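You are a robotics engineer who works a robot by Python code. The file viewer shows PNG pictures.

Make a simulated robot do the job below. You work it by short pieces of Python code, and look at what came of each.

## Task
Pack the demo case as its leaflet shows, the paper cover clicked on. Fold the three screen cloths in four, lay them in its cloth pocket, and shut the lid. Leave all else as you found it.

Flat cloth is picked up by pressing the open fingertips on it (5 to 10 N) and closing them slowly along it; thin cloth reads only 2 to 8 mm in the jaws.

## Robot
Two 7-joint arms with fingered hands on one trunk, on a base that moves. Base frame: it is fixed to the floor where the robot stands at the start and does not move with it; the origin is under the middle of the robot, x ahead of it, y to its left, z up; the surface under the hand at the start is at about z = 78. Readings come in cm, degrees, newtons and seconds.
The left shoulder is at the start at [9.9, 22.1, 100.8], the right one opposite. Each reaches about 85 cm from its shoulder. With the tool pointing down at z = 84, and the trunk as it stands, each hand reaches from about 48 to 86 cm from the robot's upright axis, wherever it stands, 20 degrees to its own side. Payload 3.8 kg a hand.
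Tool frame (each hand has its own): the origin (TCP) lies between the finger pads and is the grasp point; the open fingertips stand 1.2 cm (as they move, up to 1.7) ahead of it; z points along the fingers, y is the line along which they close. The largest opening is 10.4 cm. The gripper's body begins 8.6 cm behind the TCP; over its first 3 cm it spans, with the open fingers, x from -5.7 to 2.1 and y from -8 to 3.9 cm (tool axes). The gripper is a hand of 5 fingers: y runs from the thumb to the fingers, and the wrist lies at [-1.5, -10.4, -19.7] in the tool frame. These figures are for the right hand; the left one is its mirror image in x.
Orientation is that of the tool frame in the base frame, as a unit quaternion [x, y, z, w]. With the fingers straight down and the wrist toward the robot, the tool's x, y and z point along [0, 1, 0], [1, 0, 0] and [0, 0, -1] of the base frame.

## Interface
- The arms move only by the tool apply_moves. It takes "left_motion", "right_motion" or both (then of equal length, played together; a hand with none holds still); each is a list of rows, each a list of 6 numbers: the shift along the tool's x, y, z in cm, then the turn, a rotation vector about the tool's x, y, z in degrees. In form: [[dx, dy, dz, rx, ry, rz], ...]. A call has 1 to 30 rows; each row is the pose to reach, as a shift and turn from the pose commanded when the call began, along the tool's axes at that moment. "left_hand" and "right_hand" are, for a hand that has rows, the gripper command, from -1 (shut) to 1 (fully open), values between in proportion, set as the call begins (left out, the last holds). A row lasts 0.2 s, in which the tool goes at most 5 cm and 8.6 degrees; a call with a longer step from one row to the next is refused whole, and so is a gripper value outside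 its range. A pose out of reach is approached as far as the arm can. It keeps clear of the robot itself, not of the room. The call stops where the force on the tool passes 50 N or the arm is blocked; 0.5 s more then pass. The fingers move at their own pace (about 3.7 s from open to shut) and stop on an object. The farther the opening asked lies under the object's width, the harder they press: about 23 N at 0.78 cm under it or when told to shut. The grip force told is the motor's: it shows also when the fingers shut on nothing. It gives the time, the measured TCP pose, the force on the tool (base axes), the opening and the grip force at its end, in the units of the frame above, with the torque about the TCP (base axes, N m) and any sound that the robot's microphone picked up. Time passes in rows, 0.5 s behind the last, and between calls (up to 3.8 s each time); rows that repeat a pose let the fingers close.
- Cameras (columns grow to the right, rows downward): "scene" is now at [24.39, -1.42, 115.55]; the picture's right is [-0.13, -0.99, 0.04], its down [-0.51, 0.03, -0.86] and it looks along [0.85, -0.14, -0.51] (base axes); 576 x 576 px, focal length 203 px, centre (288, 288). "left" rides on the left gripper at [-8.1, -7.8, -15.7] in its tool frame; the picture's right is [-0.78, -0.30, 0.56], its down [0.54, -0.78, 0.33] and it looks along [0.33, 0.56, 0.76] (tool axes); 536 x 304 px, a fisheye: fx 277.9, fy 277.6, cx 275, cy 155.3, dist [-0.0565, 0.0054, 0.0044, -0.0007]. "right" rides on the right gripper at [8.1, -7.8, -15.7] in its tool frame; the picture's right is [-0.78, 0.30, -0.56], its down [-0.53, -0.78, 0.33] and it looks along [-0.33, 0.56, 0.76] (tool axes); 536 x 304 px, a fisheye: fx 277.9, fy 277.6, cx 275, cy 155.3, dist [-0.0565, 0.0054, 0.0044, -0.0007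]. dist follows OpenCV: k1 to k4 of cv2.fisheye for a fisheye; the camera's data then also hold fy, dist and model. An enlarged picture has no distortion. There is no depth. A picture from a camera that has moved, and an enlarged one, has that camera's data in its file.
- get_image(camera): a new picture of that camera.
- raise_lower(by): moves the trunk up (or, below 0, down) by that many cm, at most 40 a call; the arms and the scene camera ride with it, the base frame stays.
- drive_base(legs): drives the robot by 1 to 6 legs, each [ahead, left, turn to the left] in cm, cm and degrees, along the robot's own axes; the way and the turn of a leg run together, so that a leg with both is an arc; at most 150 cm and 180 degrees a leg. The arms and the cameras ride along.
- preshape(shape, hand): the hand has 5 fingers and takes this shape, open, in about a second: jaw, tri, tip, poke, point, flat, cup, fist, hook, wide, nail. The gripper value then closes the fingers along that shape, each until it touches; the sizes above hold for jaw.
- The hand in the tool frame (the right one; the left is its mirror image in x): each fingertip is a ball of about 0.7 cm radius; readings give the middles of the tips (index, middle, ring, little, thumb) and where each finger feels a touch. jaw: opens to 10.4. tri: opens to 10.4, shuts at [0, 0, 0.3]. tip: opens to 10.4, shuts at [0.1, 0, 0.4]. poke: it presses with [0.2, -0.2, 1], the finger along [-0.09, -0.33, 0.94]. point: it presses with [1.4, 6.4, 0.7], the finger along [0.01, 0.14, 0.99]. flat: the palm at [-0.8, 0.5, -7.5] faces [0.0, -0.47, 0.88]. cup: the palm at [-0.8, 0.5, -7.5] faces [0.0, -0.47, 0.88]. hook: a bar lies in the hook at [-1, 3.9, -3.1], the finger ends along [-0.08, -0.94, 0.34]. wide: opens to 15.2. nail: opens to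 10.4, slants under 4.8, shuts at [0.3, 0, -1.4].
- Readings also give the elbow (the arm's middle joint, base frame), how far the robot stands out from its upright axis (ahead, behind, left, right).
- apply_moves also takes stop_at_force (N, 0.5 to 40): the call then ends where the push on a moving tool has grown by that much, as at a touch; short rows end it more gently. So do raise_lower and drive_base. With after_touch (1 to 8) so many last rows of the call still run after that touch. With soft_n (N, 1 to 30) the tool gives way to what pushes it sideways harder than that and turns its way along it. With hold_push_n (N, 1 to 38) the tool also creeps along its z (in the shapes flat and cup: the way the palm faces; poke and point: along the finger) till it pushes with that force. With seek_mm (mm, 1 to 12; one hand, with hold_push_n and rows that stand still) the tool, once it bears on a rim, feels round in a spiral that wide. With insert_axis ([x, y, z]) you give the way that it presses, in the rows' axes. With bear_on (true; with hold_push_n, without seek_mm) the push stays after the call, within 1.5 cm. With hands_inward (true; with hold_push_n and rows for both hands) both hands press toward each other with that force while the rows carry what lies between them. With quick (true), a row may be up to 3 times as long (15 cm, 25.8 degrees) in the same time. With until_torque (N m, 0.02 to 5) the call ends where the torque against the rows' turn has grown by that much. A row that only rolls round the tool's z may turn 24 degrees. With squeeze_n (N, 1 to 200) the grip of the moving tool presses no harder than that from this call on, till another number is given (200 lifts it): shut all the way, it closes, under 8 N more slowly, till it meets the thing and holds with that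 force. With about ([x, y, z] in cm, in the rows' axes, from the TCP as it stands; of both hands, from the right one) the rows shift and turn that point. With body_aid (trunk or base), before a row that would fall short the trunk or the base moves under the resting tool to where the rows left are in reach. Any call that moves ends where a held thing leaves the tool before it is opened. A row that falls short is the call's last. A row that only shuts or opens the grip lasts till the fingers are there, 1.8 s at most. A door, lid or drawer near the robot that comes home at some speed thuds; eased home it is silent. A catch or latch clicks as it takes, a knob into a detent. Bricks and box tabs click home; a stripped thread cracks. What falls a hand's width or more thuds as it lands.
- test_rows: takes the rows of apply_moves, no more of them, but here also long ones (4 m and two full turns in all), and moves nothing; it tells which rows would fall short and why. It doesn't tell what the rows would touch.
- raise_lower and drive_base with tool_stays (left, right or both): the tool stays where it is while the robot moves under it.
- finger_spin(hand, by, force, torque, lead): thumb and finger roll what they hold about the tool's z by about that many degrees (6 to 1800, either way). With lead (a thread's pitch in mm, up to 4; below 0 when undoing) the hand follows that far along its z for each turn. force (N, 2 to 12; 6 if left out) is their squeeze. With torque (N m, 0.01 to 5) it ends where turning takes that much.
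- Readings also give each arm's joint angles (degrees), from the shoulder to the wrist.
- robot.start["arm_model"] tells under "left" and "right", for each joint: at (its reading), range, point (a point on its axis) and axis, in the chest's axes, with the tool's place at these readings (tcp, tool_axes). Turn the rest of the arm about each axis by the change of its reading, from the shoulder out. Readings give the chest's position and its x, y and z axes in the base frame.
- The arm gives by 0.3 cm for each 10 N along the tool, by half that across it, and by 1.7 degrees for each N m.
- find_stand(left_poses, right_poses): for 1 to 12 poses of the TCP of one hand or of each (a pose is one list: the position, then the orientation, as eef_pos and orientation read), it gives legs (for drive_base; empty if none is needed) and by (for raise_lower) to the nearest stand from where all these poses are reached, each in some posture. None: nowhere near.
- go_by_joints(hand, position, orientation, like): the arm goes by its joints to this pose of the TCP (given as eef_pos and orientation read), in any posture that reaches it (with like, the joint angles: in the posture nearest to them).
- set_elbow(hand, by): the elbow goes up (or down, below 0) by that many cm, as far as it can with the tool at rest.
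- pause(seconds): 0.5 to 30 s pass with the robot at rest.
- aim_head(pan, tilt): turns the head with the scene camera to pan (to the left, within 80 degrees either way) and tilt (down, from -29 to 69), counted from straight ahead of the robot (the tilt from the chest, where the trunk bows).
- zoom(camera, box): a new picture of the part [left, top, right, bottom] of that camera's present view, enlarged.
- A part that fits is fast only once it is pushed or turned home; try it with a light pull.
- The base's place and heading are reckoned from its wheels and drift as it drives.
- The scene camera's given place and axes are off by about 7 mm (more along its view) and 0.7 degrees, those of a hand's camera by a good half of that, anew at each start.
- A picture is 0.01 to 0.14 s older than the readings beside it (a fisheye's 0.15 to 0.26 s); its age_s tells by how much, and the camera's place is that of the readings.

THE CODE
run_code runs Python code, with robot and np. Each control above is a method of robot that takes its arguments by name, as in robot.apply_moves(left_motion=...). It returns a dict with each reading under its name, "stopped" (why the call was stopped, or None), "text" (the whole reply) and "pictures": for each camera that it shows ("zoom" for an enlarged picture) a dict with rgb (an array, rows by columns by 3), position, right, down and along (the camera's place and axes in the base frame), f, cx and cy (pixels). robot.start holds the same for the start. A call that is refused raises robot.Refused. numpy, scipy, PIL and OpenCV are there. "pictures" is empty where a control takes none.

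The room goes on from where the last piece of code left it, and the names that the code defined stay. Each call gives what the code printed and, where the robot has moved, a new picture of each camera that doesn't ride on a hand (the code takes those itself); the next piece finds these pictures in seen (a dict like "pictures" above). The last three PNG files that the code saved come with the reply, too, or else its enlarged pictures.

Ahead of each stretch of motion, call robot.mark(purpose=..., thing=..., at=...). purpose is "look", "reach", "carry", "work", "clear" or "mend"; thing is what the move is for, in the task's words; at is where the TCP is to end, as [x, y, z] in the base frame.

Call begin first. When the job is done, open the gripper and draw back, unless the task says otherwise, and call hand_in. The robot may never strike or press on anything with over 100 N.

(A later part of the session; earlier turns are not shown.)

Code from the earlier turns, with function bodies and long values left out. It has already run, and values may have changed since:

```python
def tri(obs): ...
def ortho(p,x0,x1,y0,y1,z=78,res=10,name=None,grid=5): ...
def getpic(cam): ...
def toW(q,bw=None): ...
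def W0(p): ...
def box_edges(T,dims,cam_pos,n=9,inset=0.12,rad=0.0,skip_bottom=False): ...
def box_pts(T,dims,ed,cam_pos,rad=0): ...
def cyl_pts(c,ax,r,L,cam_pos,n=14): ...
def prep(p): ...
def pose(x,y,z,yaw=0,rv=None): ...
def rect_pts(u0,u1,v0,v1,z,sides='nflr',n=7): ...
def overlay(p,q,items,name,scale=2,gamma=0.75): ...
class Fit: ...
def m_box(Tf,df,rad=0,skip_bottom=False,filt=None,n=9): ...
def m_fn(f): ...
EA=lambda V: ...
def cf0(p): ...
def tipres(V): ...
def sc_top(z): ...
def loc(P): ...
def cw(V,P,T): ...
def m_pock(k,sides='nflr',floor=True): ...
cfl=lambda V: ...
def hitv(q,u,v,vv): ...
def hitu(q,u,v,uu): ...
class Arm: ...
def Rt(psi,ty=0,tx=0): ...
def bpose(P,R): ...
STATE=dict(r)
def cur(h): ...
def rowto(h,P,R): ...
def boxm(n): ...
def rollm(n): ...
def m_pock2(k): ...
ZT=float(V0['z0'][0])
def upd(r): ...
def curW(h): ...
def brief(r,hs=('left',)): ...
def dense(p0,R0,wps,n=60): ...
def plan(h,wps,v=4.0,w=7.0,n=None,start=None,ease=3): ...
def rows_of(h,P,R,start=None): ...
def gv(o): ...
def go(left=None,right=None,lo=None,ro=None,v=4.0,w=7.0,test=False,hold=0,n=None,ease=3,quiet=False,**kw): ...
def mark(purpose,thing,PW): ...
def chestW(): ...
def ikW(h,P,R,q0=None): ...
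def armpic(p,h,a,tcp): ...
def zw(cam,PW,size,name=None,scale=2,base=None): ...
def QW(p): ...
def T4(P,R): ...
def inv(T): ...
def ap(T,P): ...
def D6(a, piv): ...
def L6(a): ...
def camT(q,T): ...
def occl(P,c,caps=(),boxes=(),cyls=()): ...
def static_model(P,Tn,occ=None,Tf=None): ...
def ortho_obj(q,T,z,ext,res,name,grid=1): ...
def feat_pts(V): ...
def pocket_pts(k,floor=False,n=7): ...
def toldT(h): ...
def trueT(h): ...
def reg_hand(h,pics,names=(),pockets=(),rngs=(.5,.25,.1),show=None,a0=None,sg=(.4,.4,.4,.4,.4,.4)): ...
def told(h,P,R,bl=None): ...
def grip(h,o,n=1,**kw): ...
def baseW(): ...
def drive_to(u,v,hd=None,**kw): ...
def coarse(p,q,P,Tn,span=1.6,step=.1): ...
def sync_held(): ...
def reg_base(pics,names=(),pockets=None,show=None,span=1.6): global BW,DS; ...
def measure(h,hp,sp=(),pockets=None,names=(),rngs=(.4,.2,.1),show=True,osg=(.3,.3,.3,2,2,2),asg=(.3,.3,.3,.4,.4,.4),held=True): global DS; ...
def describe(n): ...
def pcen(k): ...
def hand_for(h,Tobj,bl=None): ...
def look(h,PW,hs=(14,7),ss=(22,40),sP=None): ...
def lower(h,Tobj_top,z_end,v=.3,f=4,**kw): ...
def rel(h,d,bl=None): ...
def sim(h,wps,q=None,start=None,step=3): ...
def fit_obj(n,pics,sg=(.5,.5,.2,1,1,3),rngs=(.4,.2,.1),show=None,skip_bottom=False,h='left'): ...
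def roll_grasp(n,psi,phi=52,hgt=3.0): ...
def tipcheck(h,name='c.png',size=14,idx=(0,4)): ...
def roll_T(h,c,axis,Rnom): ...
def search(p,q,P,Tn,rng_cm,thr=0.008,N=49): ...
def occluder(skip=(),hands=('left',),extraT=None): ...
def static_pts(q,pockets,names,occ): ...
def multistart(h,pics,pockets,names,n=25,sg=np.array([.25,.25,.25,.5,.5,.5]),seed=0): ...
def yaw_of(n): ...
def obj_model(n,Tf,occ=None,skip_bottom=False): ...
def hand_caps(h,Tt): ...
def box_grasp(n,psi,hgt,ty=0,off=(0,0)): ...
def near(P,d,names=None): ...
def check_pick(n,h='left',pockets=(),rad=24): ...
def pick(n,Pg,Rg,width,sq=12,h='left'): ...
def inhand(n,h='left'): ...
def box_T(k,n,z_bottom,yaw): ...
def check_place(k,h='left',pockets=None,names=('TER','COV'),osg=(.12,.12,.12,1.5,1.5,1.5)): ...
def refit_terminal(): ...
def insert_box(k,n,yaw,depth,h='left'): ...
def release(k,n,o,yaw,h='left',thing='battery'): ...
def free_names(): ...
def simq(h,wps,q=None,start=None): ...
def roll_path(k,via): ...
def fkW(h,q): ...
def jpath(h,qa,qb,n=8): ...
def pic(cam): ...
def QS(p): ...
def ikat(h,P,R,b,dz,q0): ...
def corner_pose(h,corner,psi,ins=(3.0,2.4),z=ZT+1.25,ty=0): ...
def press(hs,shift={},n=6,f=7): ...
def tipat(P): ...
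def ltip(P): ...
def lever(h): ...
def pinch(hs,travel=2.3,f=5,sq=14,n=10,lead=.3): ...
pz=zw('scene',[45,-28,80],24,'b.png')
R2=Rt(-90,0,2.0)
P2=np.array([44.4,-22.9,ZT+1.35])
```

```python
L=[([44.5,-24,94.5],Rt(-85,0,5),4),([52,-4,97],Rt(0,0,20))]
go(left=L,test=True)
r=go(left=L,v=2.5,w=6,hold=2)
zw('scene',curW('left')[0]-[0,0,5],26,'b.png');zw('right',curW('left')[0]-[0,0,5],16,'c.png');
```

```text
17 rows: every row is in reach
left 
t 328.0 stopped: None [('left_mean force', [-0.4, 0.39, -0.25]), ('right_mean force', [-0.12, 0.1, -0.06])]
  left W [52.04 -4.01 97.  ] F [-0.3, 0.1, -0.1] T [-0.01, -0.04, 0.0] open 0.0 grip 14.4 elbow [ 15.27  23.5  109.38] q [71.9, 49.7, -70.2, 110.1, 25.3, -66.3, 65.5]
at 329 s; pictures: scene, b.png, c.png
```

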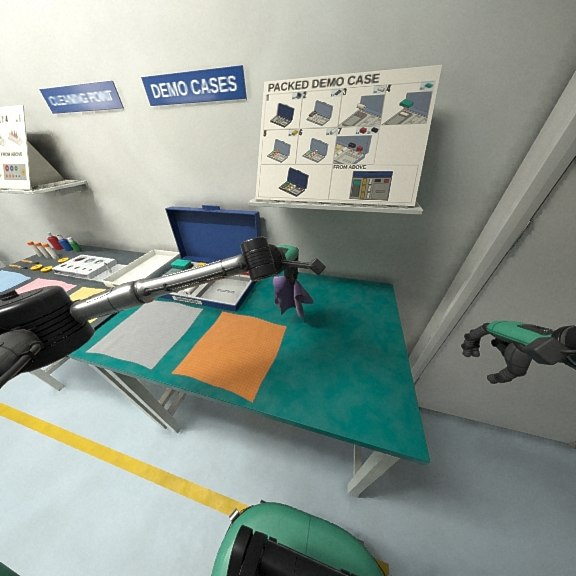

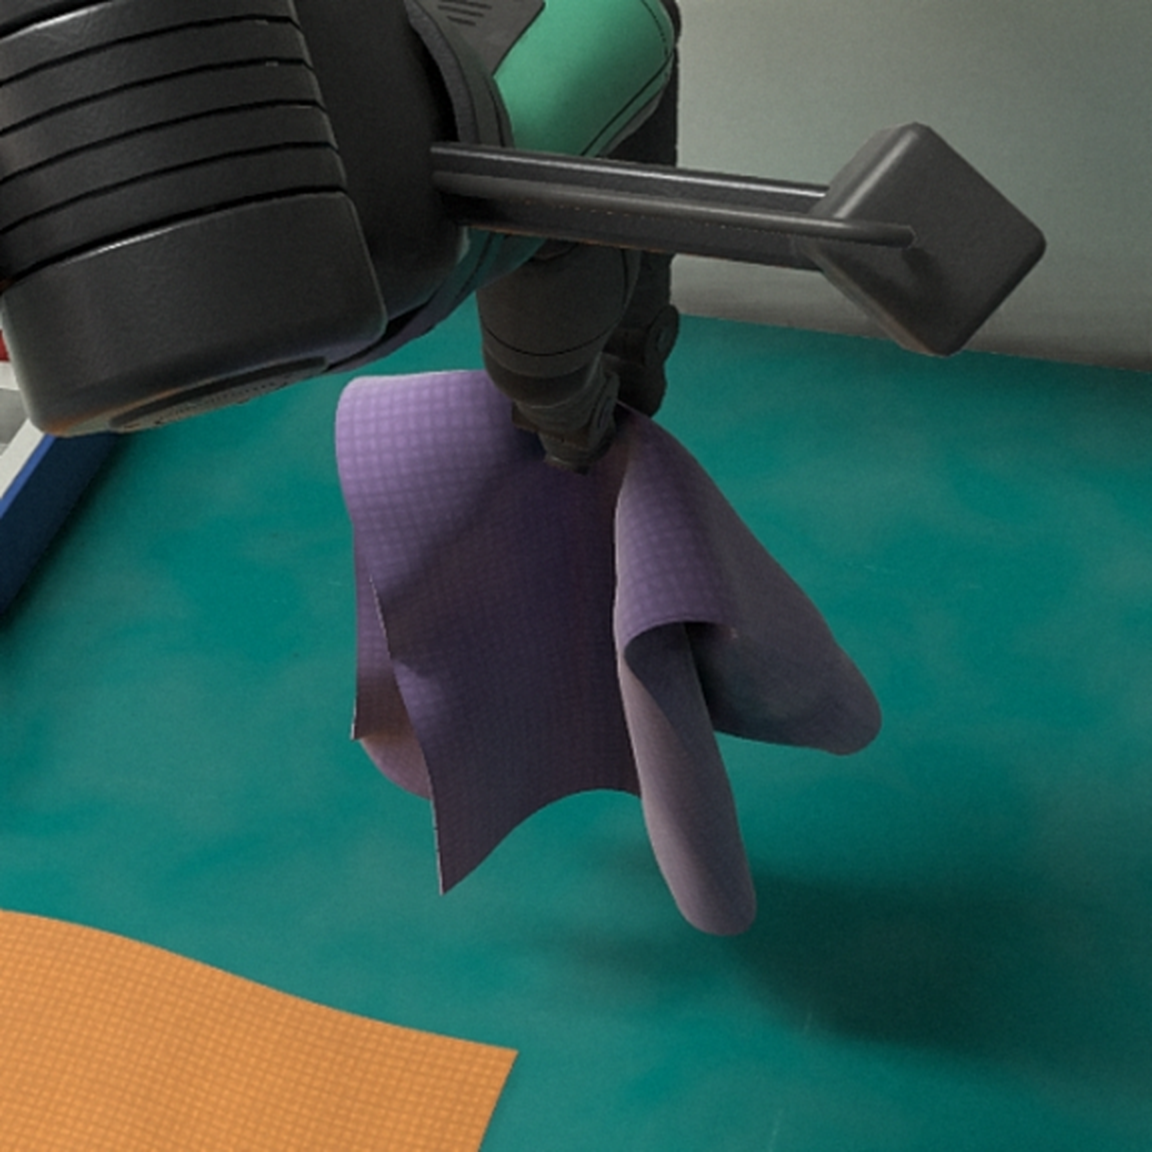

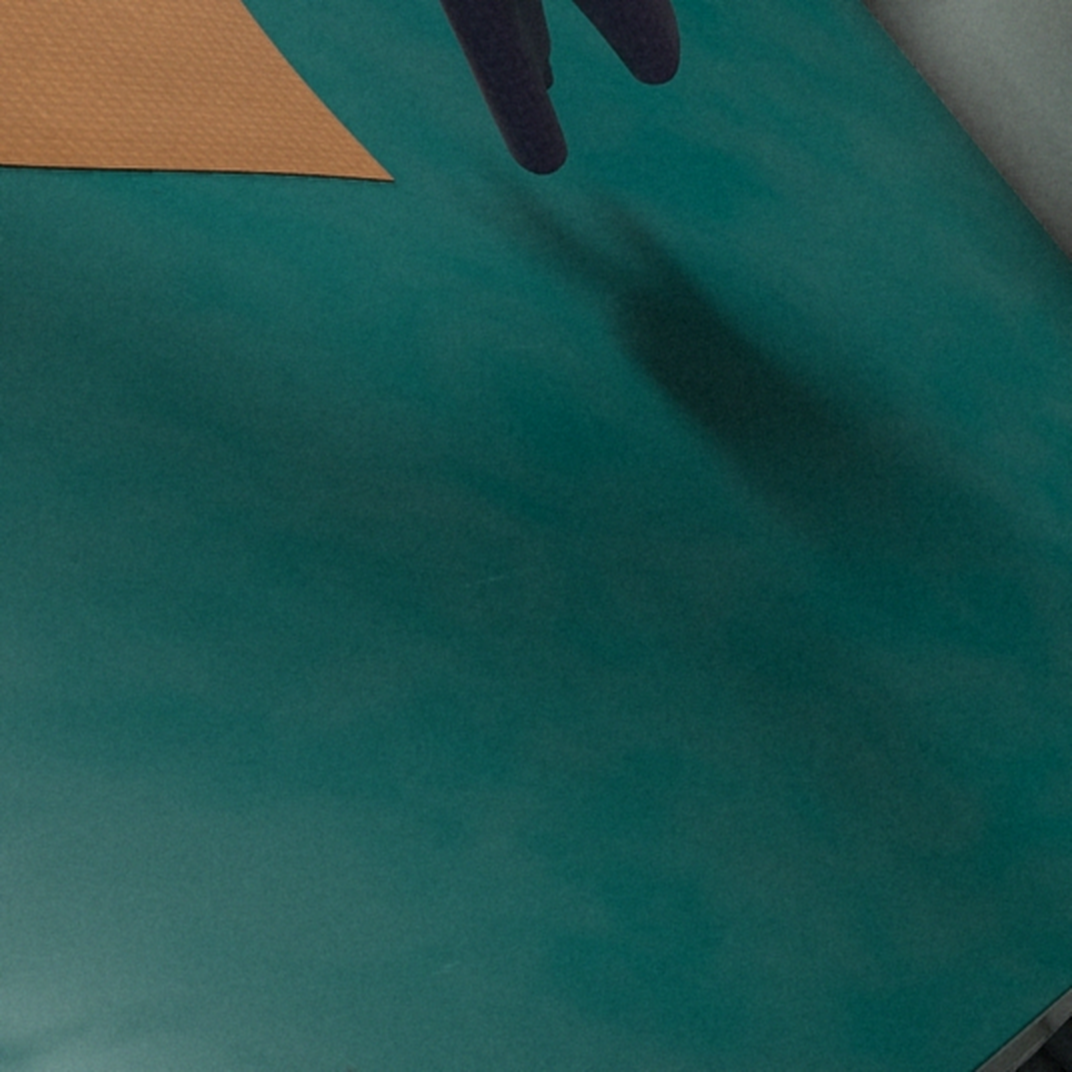

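```python
r=drive_to(-7.5,11.5,0)
Sb=getpic('scene')
ps=[zw('scene',[63,38,81],40,base=Sb),zw('scene',[60,42,81],24,base=Sb)]
P=curW('left')[0];print(P)
pz=zw('scene',P-[0,0,6],26,'b.png');ph=zw('left',P-[0,0,4],13,'a.png');pr=zw('right',P-[0,0,8],24,'c.png');
```

```text
drove None 331.3 [-7.85 11.88  0.12]
[52.94 27.16 96.95]
at 334 s; pictures: scene, b.png, a.png, c.png
```

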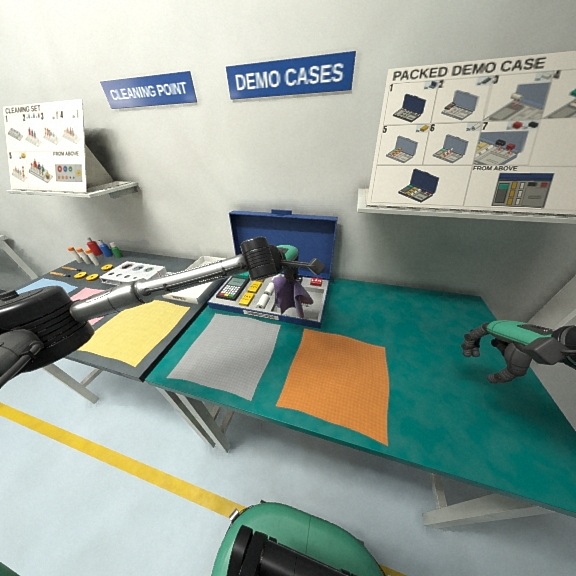

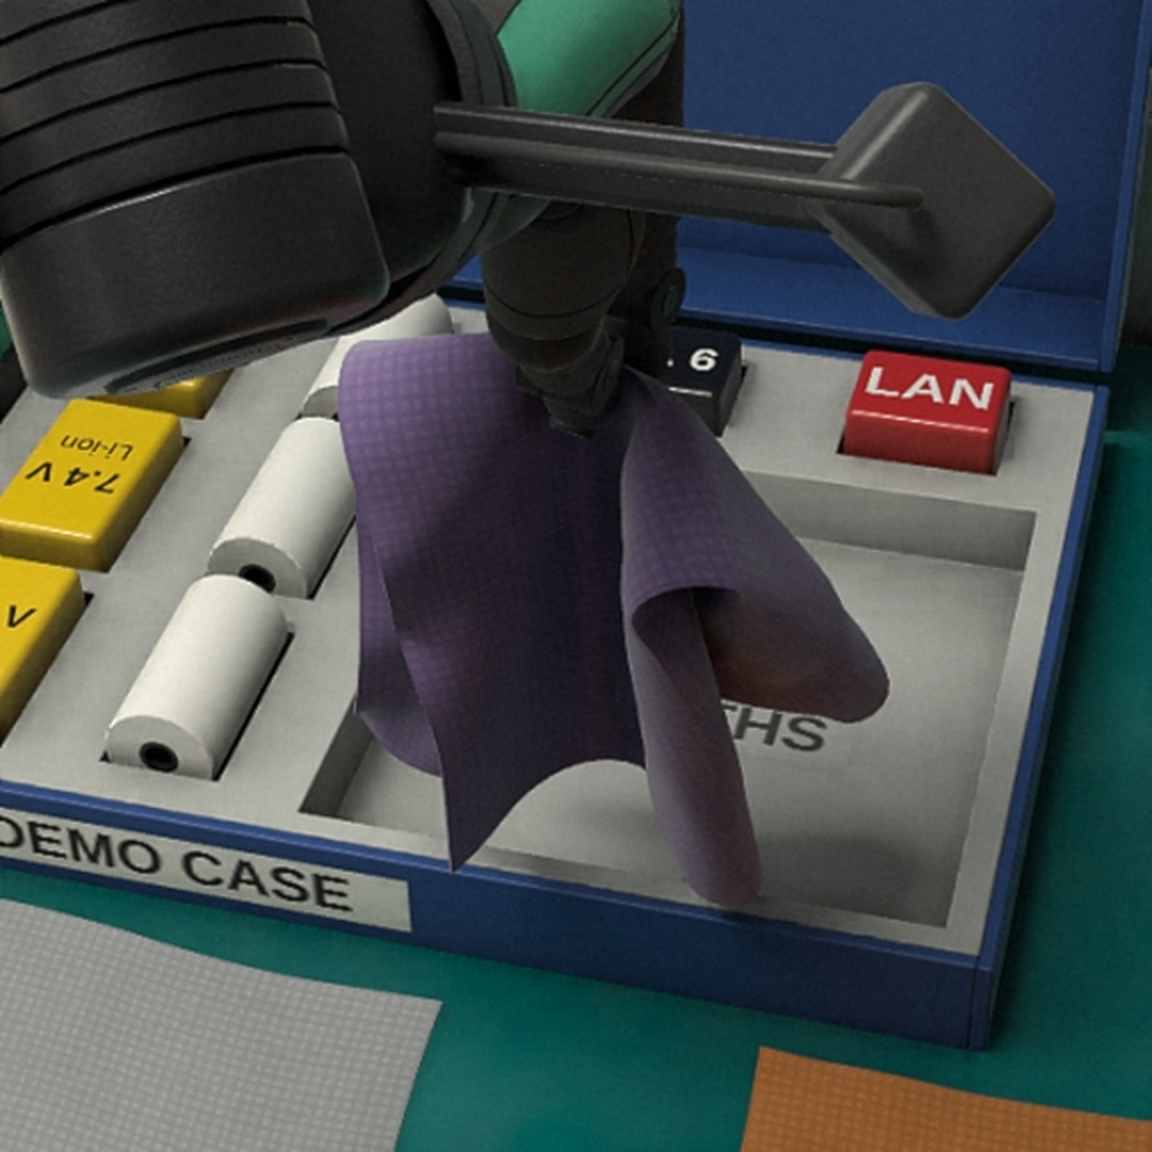

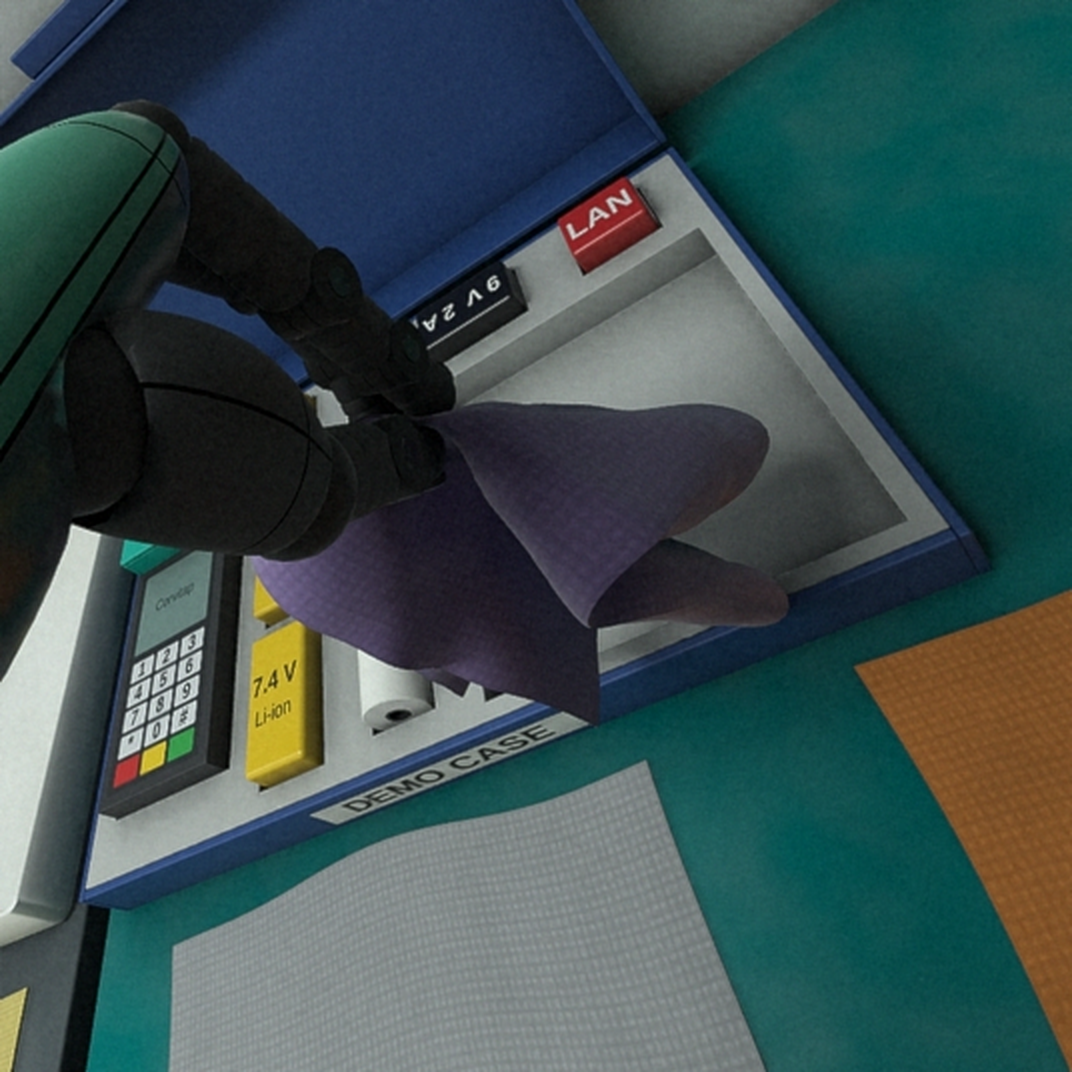

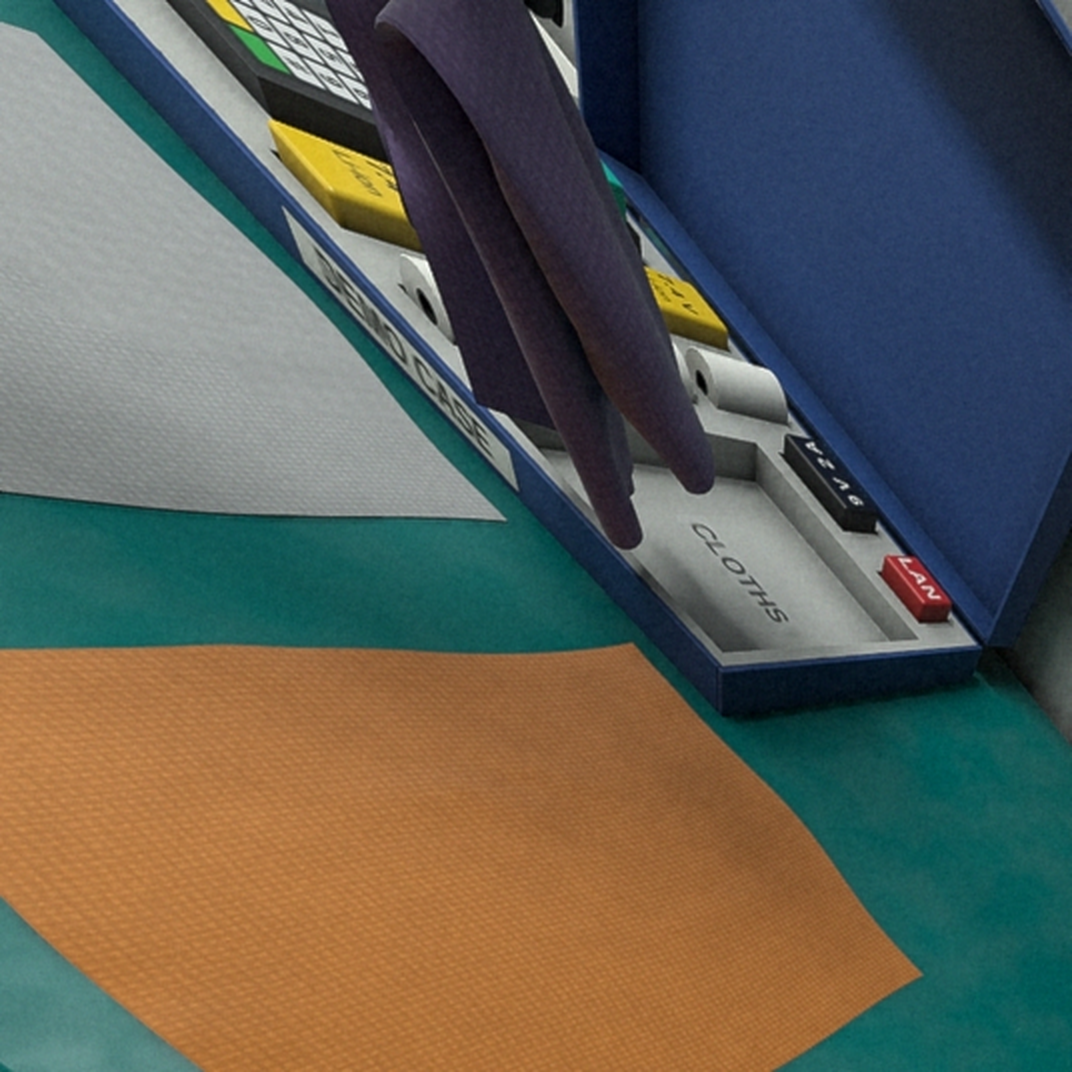

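```python
reg_base(ps,names=['TER','B1','B2','rC','LAN'],pockets=[],span=0,show='a.png')
qa,qb,qc=QS(pz),QS(ph),QS(pr);P=trueT('left')[:3,3];print(P)
for nm,o in [('bottom left corner',[(qa,454,872),(qb,598,724),(qc,475,405)]),('bottom right',[(qa,735,904),(qb,786,608),(qc,630,548)]),('top right',[(qa,878,700),(qb,768,440),(qc,703,493)]),('apex',[(qa,636,622),(qb,592,626),(qc,378,20)]),('left2',[(qa,354,712),(qb,463,696)])]:
    X,e=tri([(q,a/2,b/2) for q,a,b in o]);print(nm,X.round(1),(X-P).round(1),np.round(e,2))
```

```text
s [-0.03 -0.51 -0.01 -0.01  0.05  0.04] +- [0.07 0.06 0.05 0.04 0.04 0.05]
[('TER', 72, 86, 0.014), ('B1', 38, 38, 0.01), ('B2', 14, 14, 0.021), ('rC', 24, 24, 0.018), ('LAN', 4, 6, 0.089), ('TER', 56, 86, 0.012), ('B1', 38, 38, 0.019), ('B2', 14, 14, 0.012), ('rC', 24, 24, 0.016)]
BW [ 0.11  0.01 16.04] base [-7.87 11.36  0.16]
[53.   26.72 97.25]
bottom left corner [50.7 29.7 83.1] [ -2.3   3.  -14.2] [0.09 0.13 0.17]
bottom right [52.2 23.  82.3] [ -0.8  -3.7 -15. ] [0.36 0.32 0.45]
top right [54.6 20.4 87. ] [  1.6  -6.3 -10.2] [0.16 0.19 0.16]
apex [47.9 24.4 94.7] [-5.1 -2.4 -2.6] [0.35 0.15 0.49]
left2 [51.1 32.1 87.2] [ -1.9   5.3 -10.1] [0.07 0.07]
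at 334 s; pictures: a.png
```

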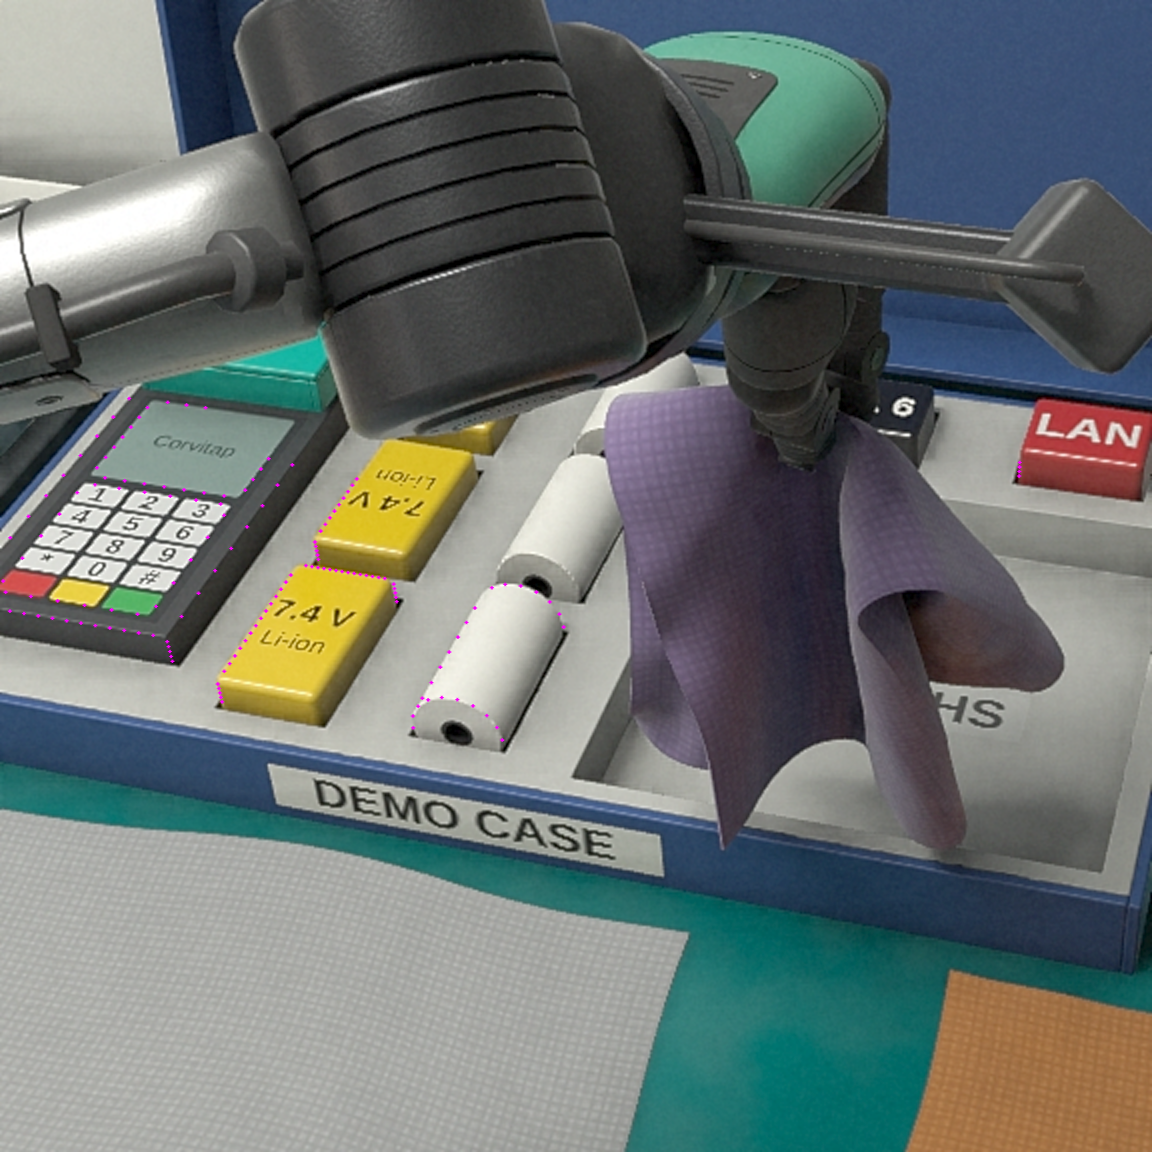

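```python
L=[([66,26.7,97.2],Rt(0,0,28),3),([69.4,26.9,94.0],Rt(0,0,30),1),([64.5,26.9,88.8],Rt(0,0,28))]
go(left=L,test=True)
r=go(left=L[:2],v=2,hold=1)
r=go(left=L[2:],v=1.2,hold=2)
P=np.array([64,27,83]);pz=zw('scene',P,26,'b.png');ph=zw('left',P,16,'a.png');pr=zw('right',P,15,'c.png');
```

```text
9 rows: every row is in reach
left 
t 336.4 stopped: None []
  left W [69.4  26.76 94.02] F [-0.5, 0.3, 0.1] T [-0.04, -0.03, -0.04] open 0.0 grip 14.0 elbow [ 21.83  44.47 107.61] q [73.7, 27.7, -70.6, 65.6, 13.8, -40.2, 62.0]
t 338.7 stopped: None [('left_mean force', [-0.43, 0.15, -0.09]), ('right_mean force', [0.14, 0.2, 0.02])]
  left W [64.48 26.95 88.86] F [-0.3, 0.1, -0.1] T [-0.01, -0.03, -0.01] open 0.0 grip 13.9 elbow [ 19.3   47.29 105.3 ] q [66.6, 33.8, -71.5, 77.0, 8.2, -43.4, 68.3]
at 339 s; pictures: scene, b.png, a.png, c.png
```

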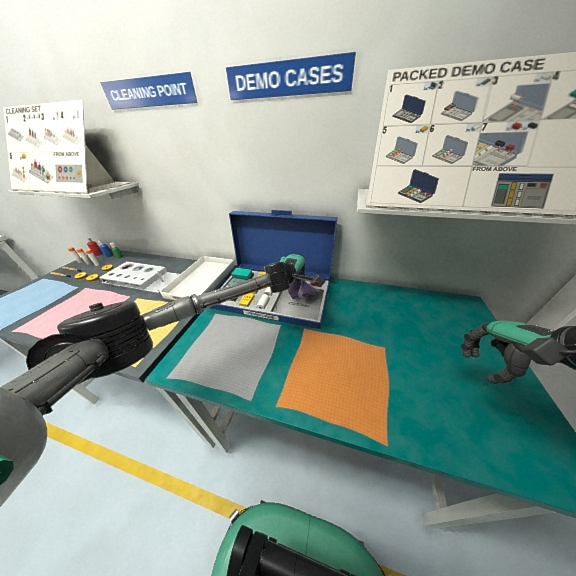

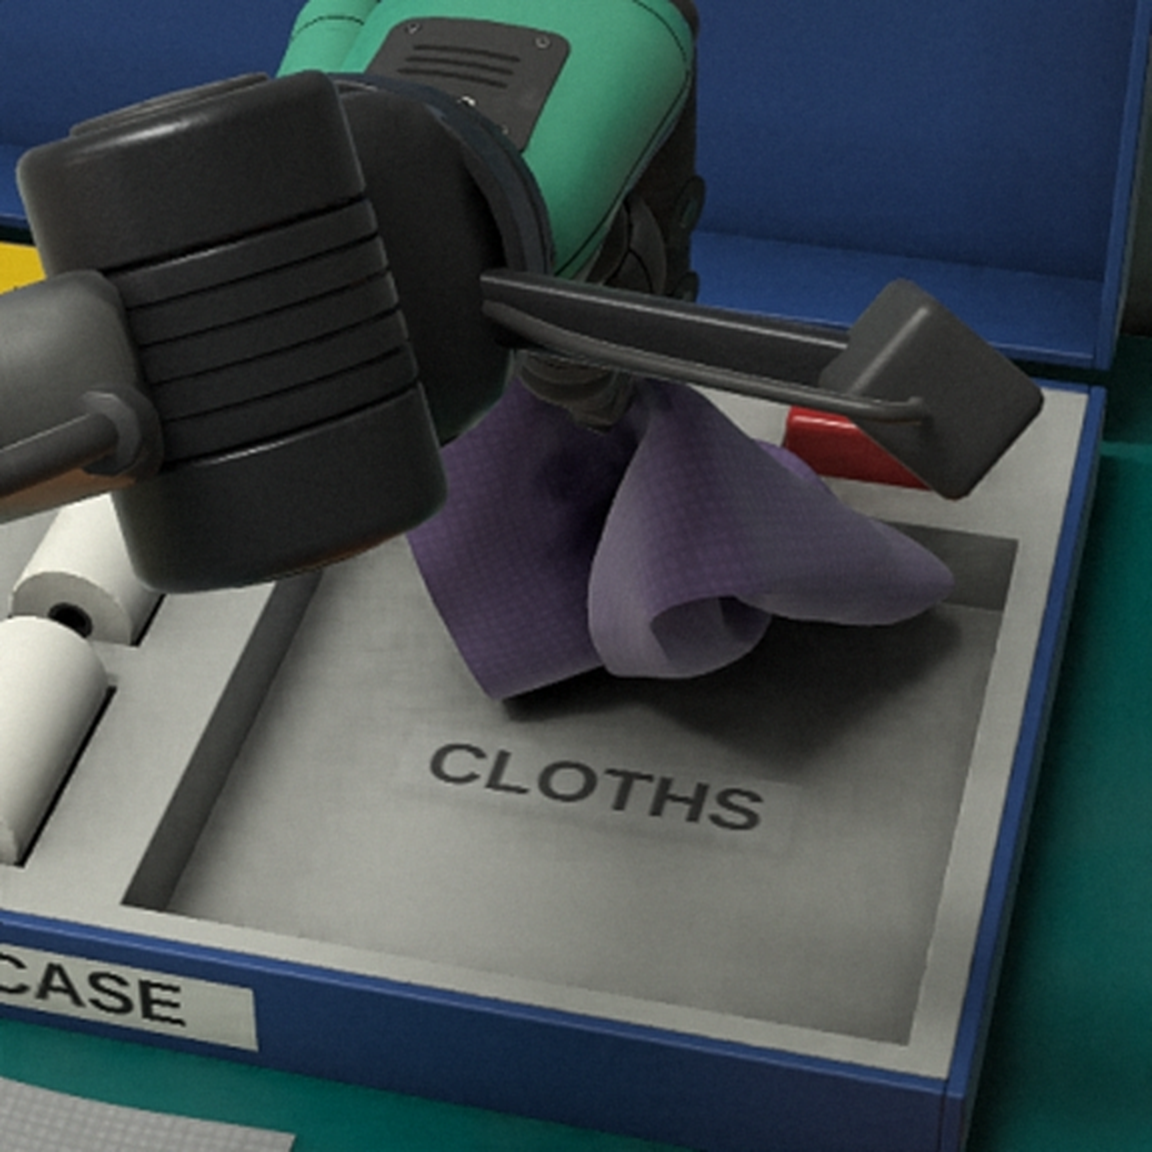

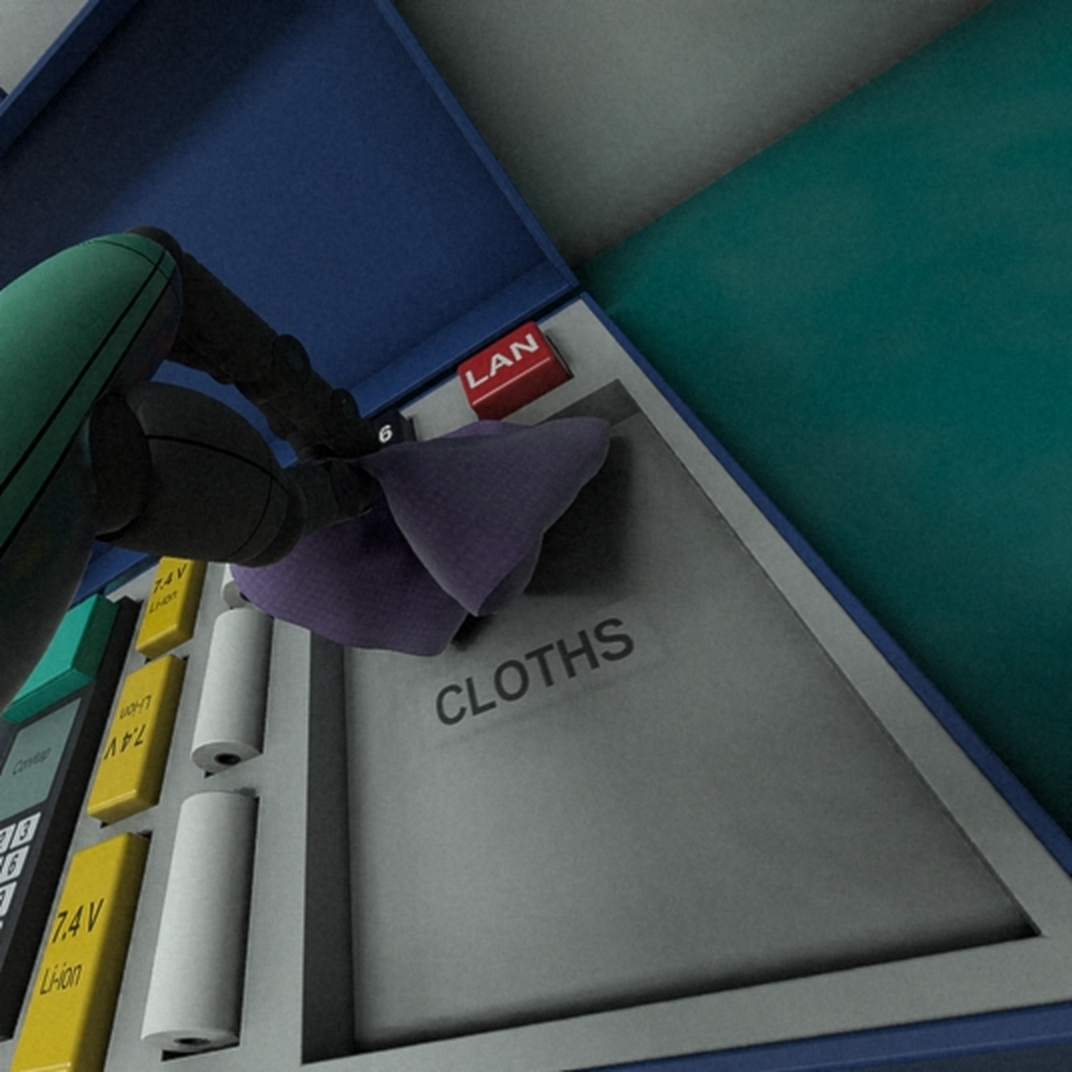

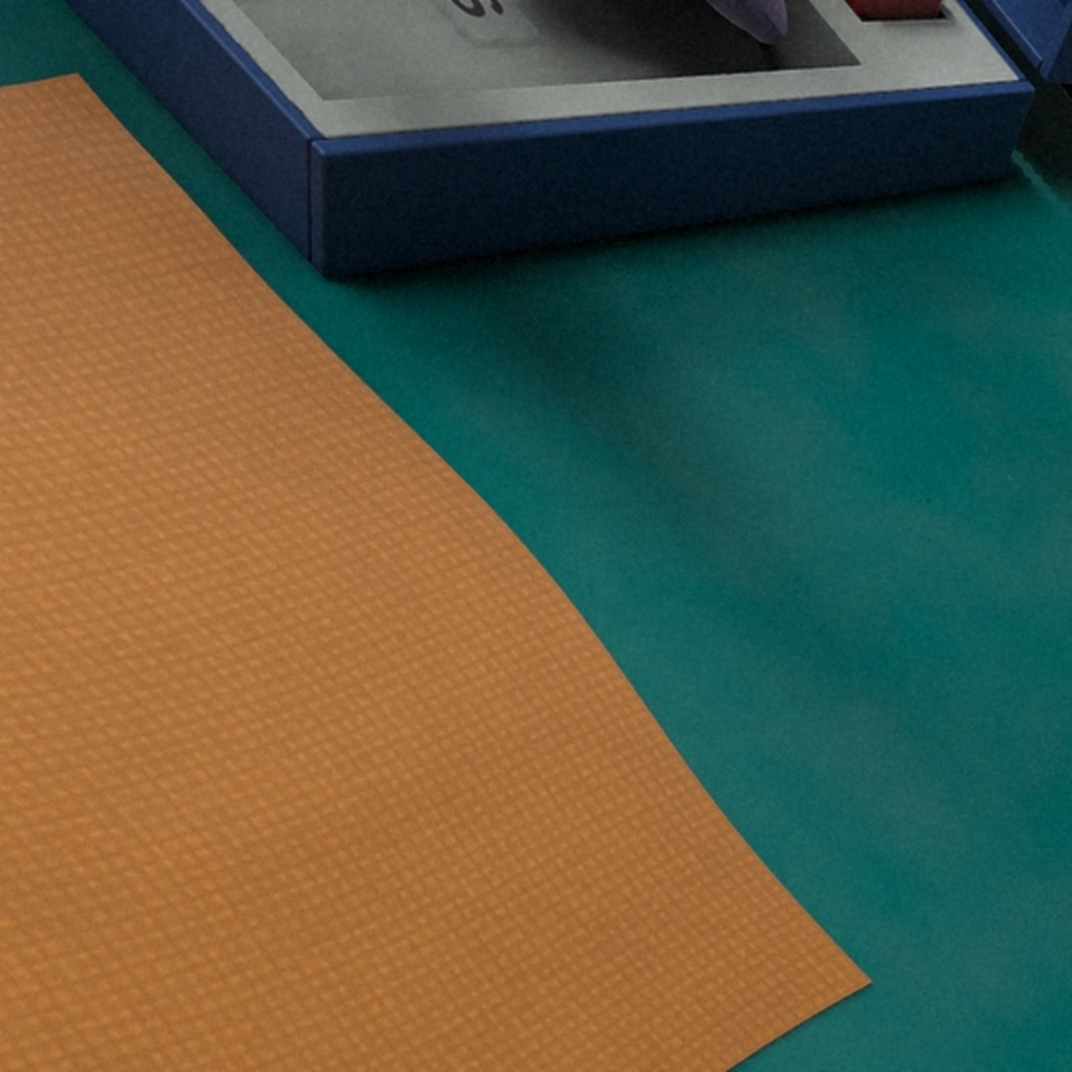

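```python
L=[([60,26.9,85.5],Rt(0,0,20),2),([57.3,26.9,82.6],Rt(0,0,10))]
r=go(left=L,v=1.2,hold=2)
P=np.array([62,27,81]);pz=zw('scene',P,26,'b.png');ph=zw('left',P,16,'a.png');pr=zw('right',P,22,'c.png');
```

```text
t 341.2 stopped: None [('left_mean force', [-0.1, 0.27, -0.05]), ('right_mean force', [-0.03, 0.11, 0.09])]
  left W [57.32 26.91 82.54] F [-0.1, 0.2, -0.1] T [-0.02, -0.04, -0.02] open 0.0 grip 14.0 elbow [ 18.33  48.94 105.19] q [65.9, 37.5, -74.7, 83.3, 27.1, -52.7, 59.6]
at 341 s; pictures: scene, b.png, a.png, c.png
```

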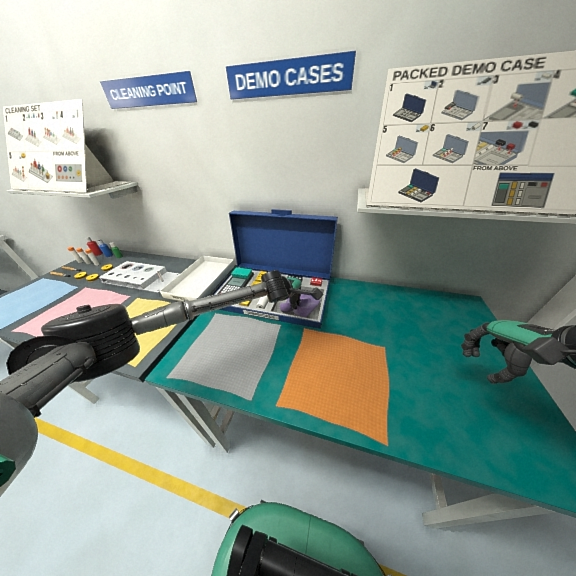

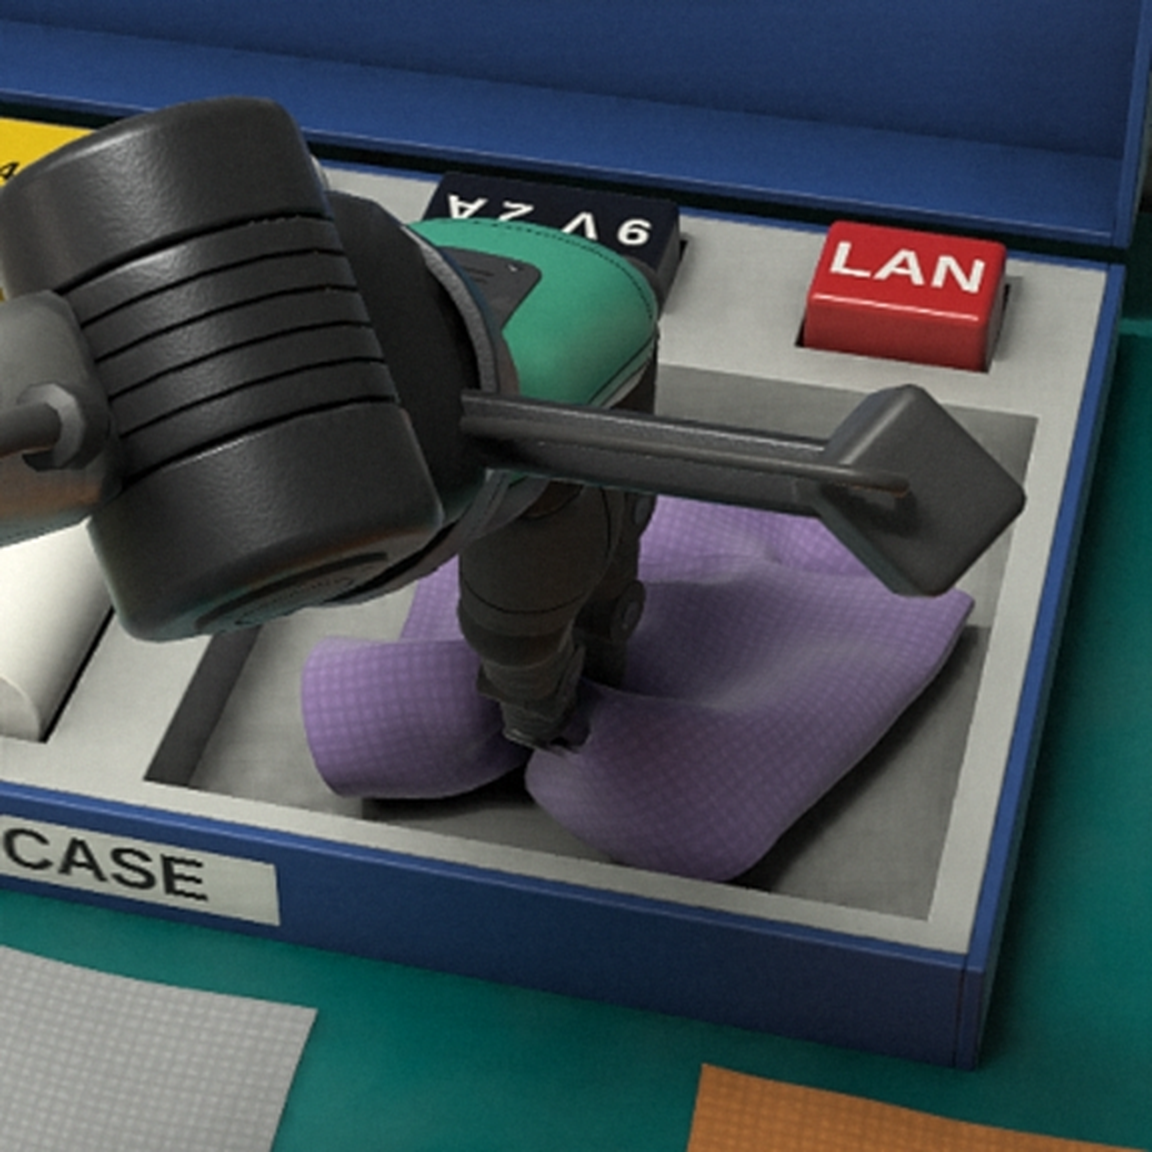

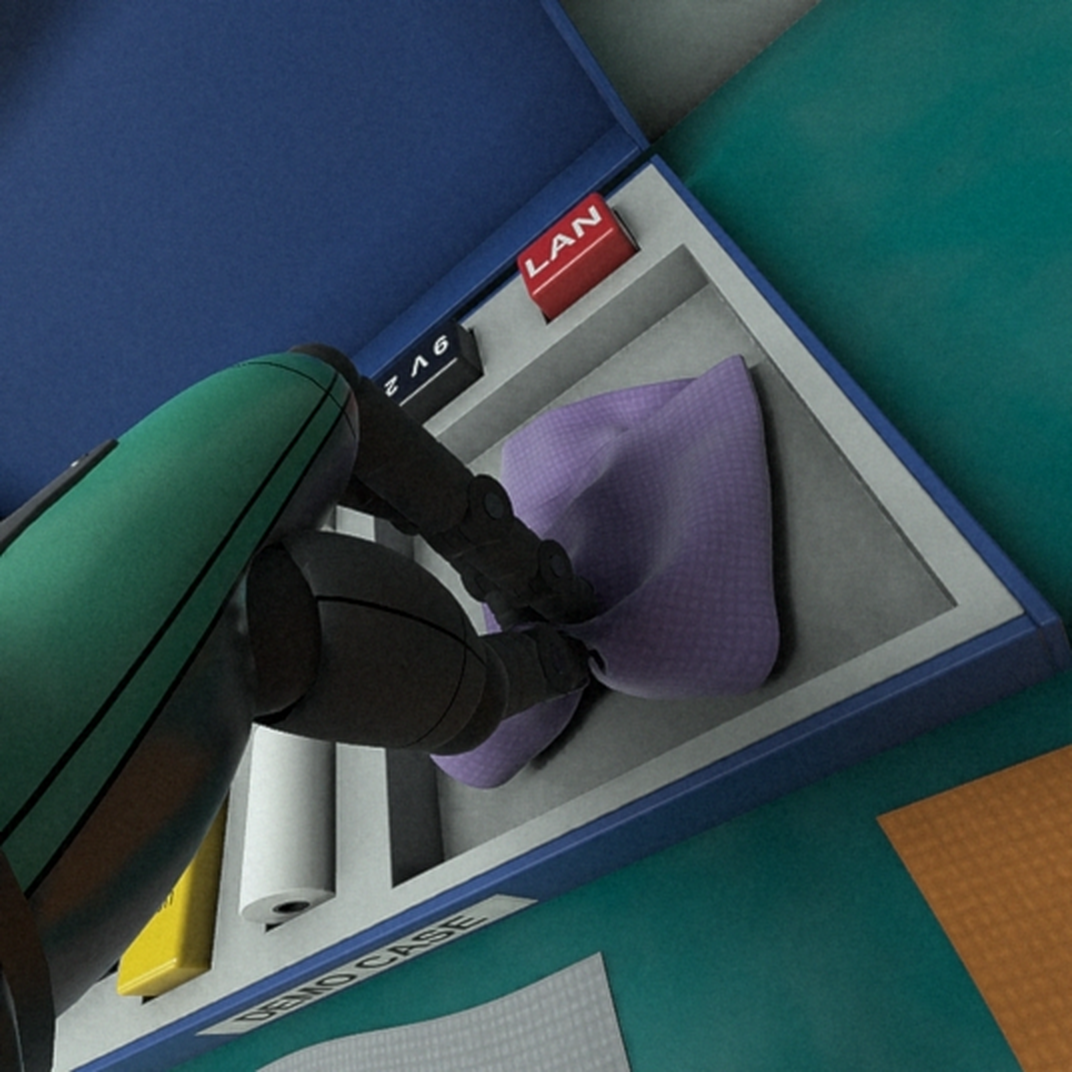

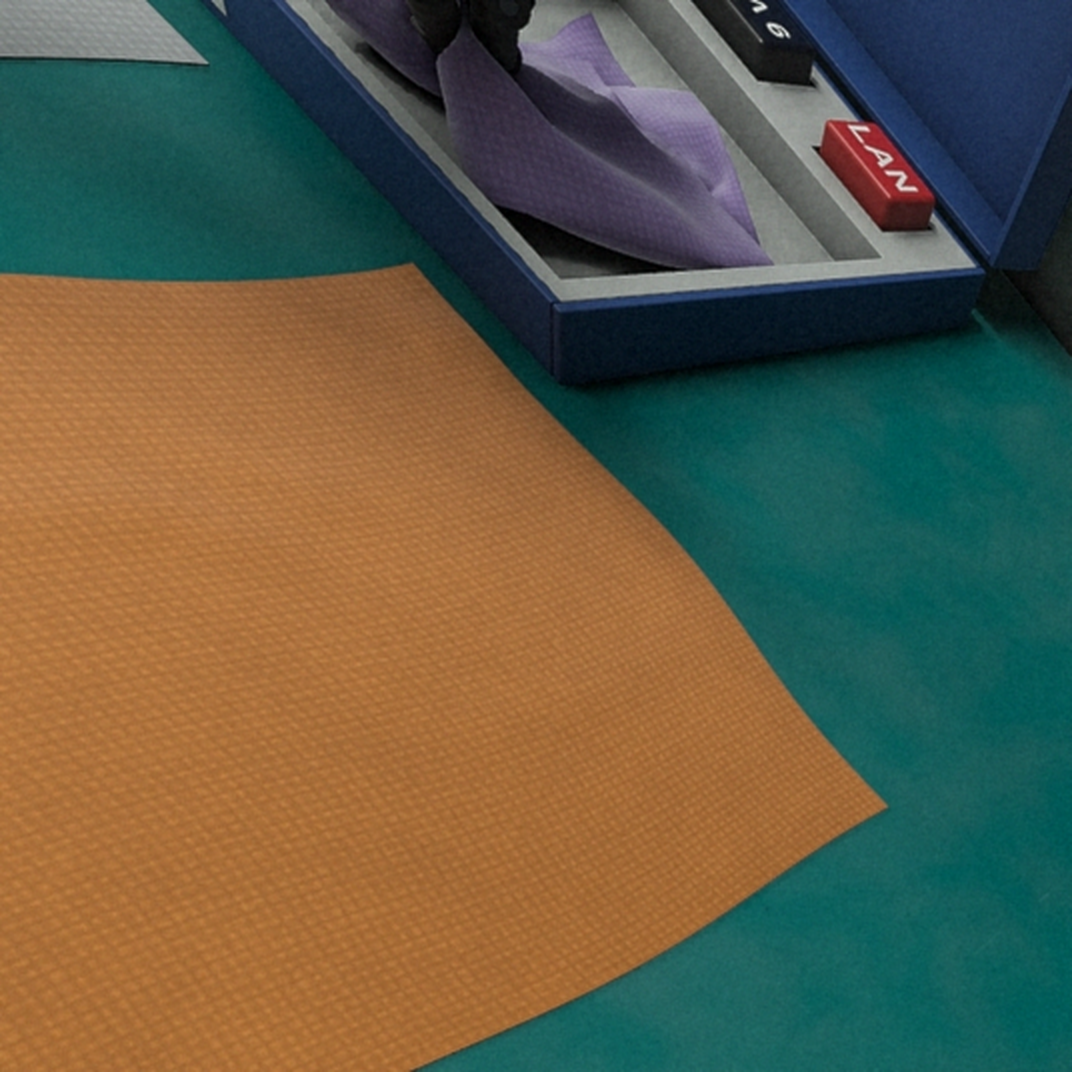

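```python
r=go(left=[([57.7,26.9,81.9],Rt(0,0,4))],v=.6)
mark('clear','screen cloth',[54,30,89])
r=go(left=[rel('left',[0.3,0,.2])],lo=3.0,v=.1,ease=0,hold=2)
r=go(left=[rel('left',[0,0,4],2),([50,31,90],Rt(-10))],v=3,hold=2)
P=np.array([62,27,80]);pz=zw('scene',P,24,'b.png');ph=zw('left',P,13,'a.png');pr=zw('right',P,22,'c.png');
```

```text
t 342.2 stopped: None []
  left W [57.71 26.93 81.95] F [-0.3, 0.0, 0.1] T [0.0, -0.04, 0.0] open 0.0 grip 14.2 elbow [ 19.39  47.58 105.69] q [68.1, 34.4, -74.4, 77.0, 36.5, -54.3, 52.2]
t 344.1 stopped: None [('left_mean force', [-0.37, 0.11, -0.2]), ('right_mean force', [-0.08, 0.13, 0.05])]
  left W [58.03 26.88 82.12] F [-0.5, 0.1, -0.2] T [-0.02, -0.08, 0.0] open 3.0 grip 0.0 elbow [ 19.53  47.35 105.81] q [68.4, 34.0, -74.2, 76.2, 36.8, -54.2, 51.7]
t 346.0 stopped: None [('left_mean force', [-0.35, 0.05, -0.27]), ('right_mean force', [-0.03, 0.11, 0.06])]
  left W [49.98 30.96 90.04] F [-0.1, 0.2, -0.3] T [-0.04, -0.04, -0.01] open 3.0 grip 0.0 elbow [ 14.61  55.2  109.7 ] q [71.3, 53.5, -70.6, 101.1, 52.2, -62.0, 40.4]
at 346 s; pictures: scene, b.png, a.png, c.png
```

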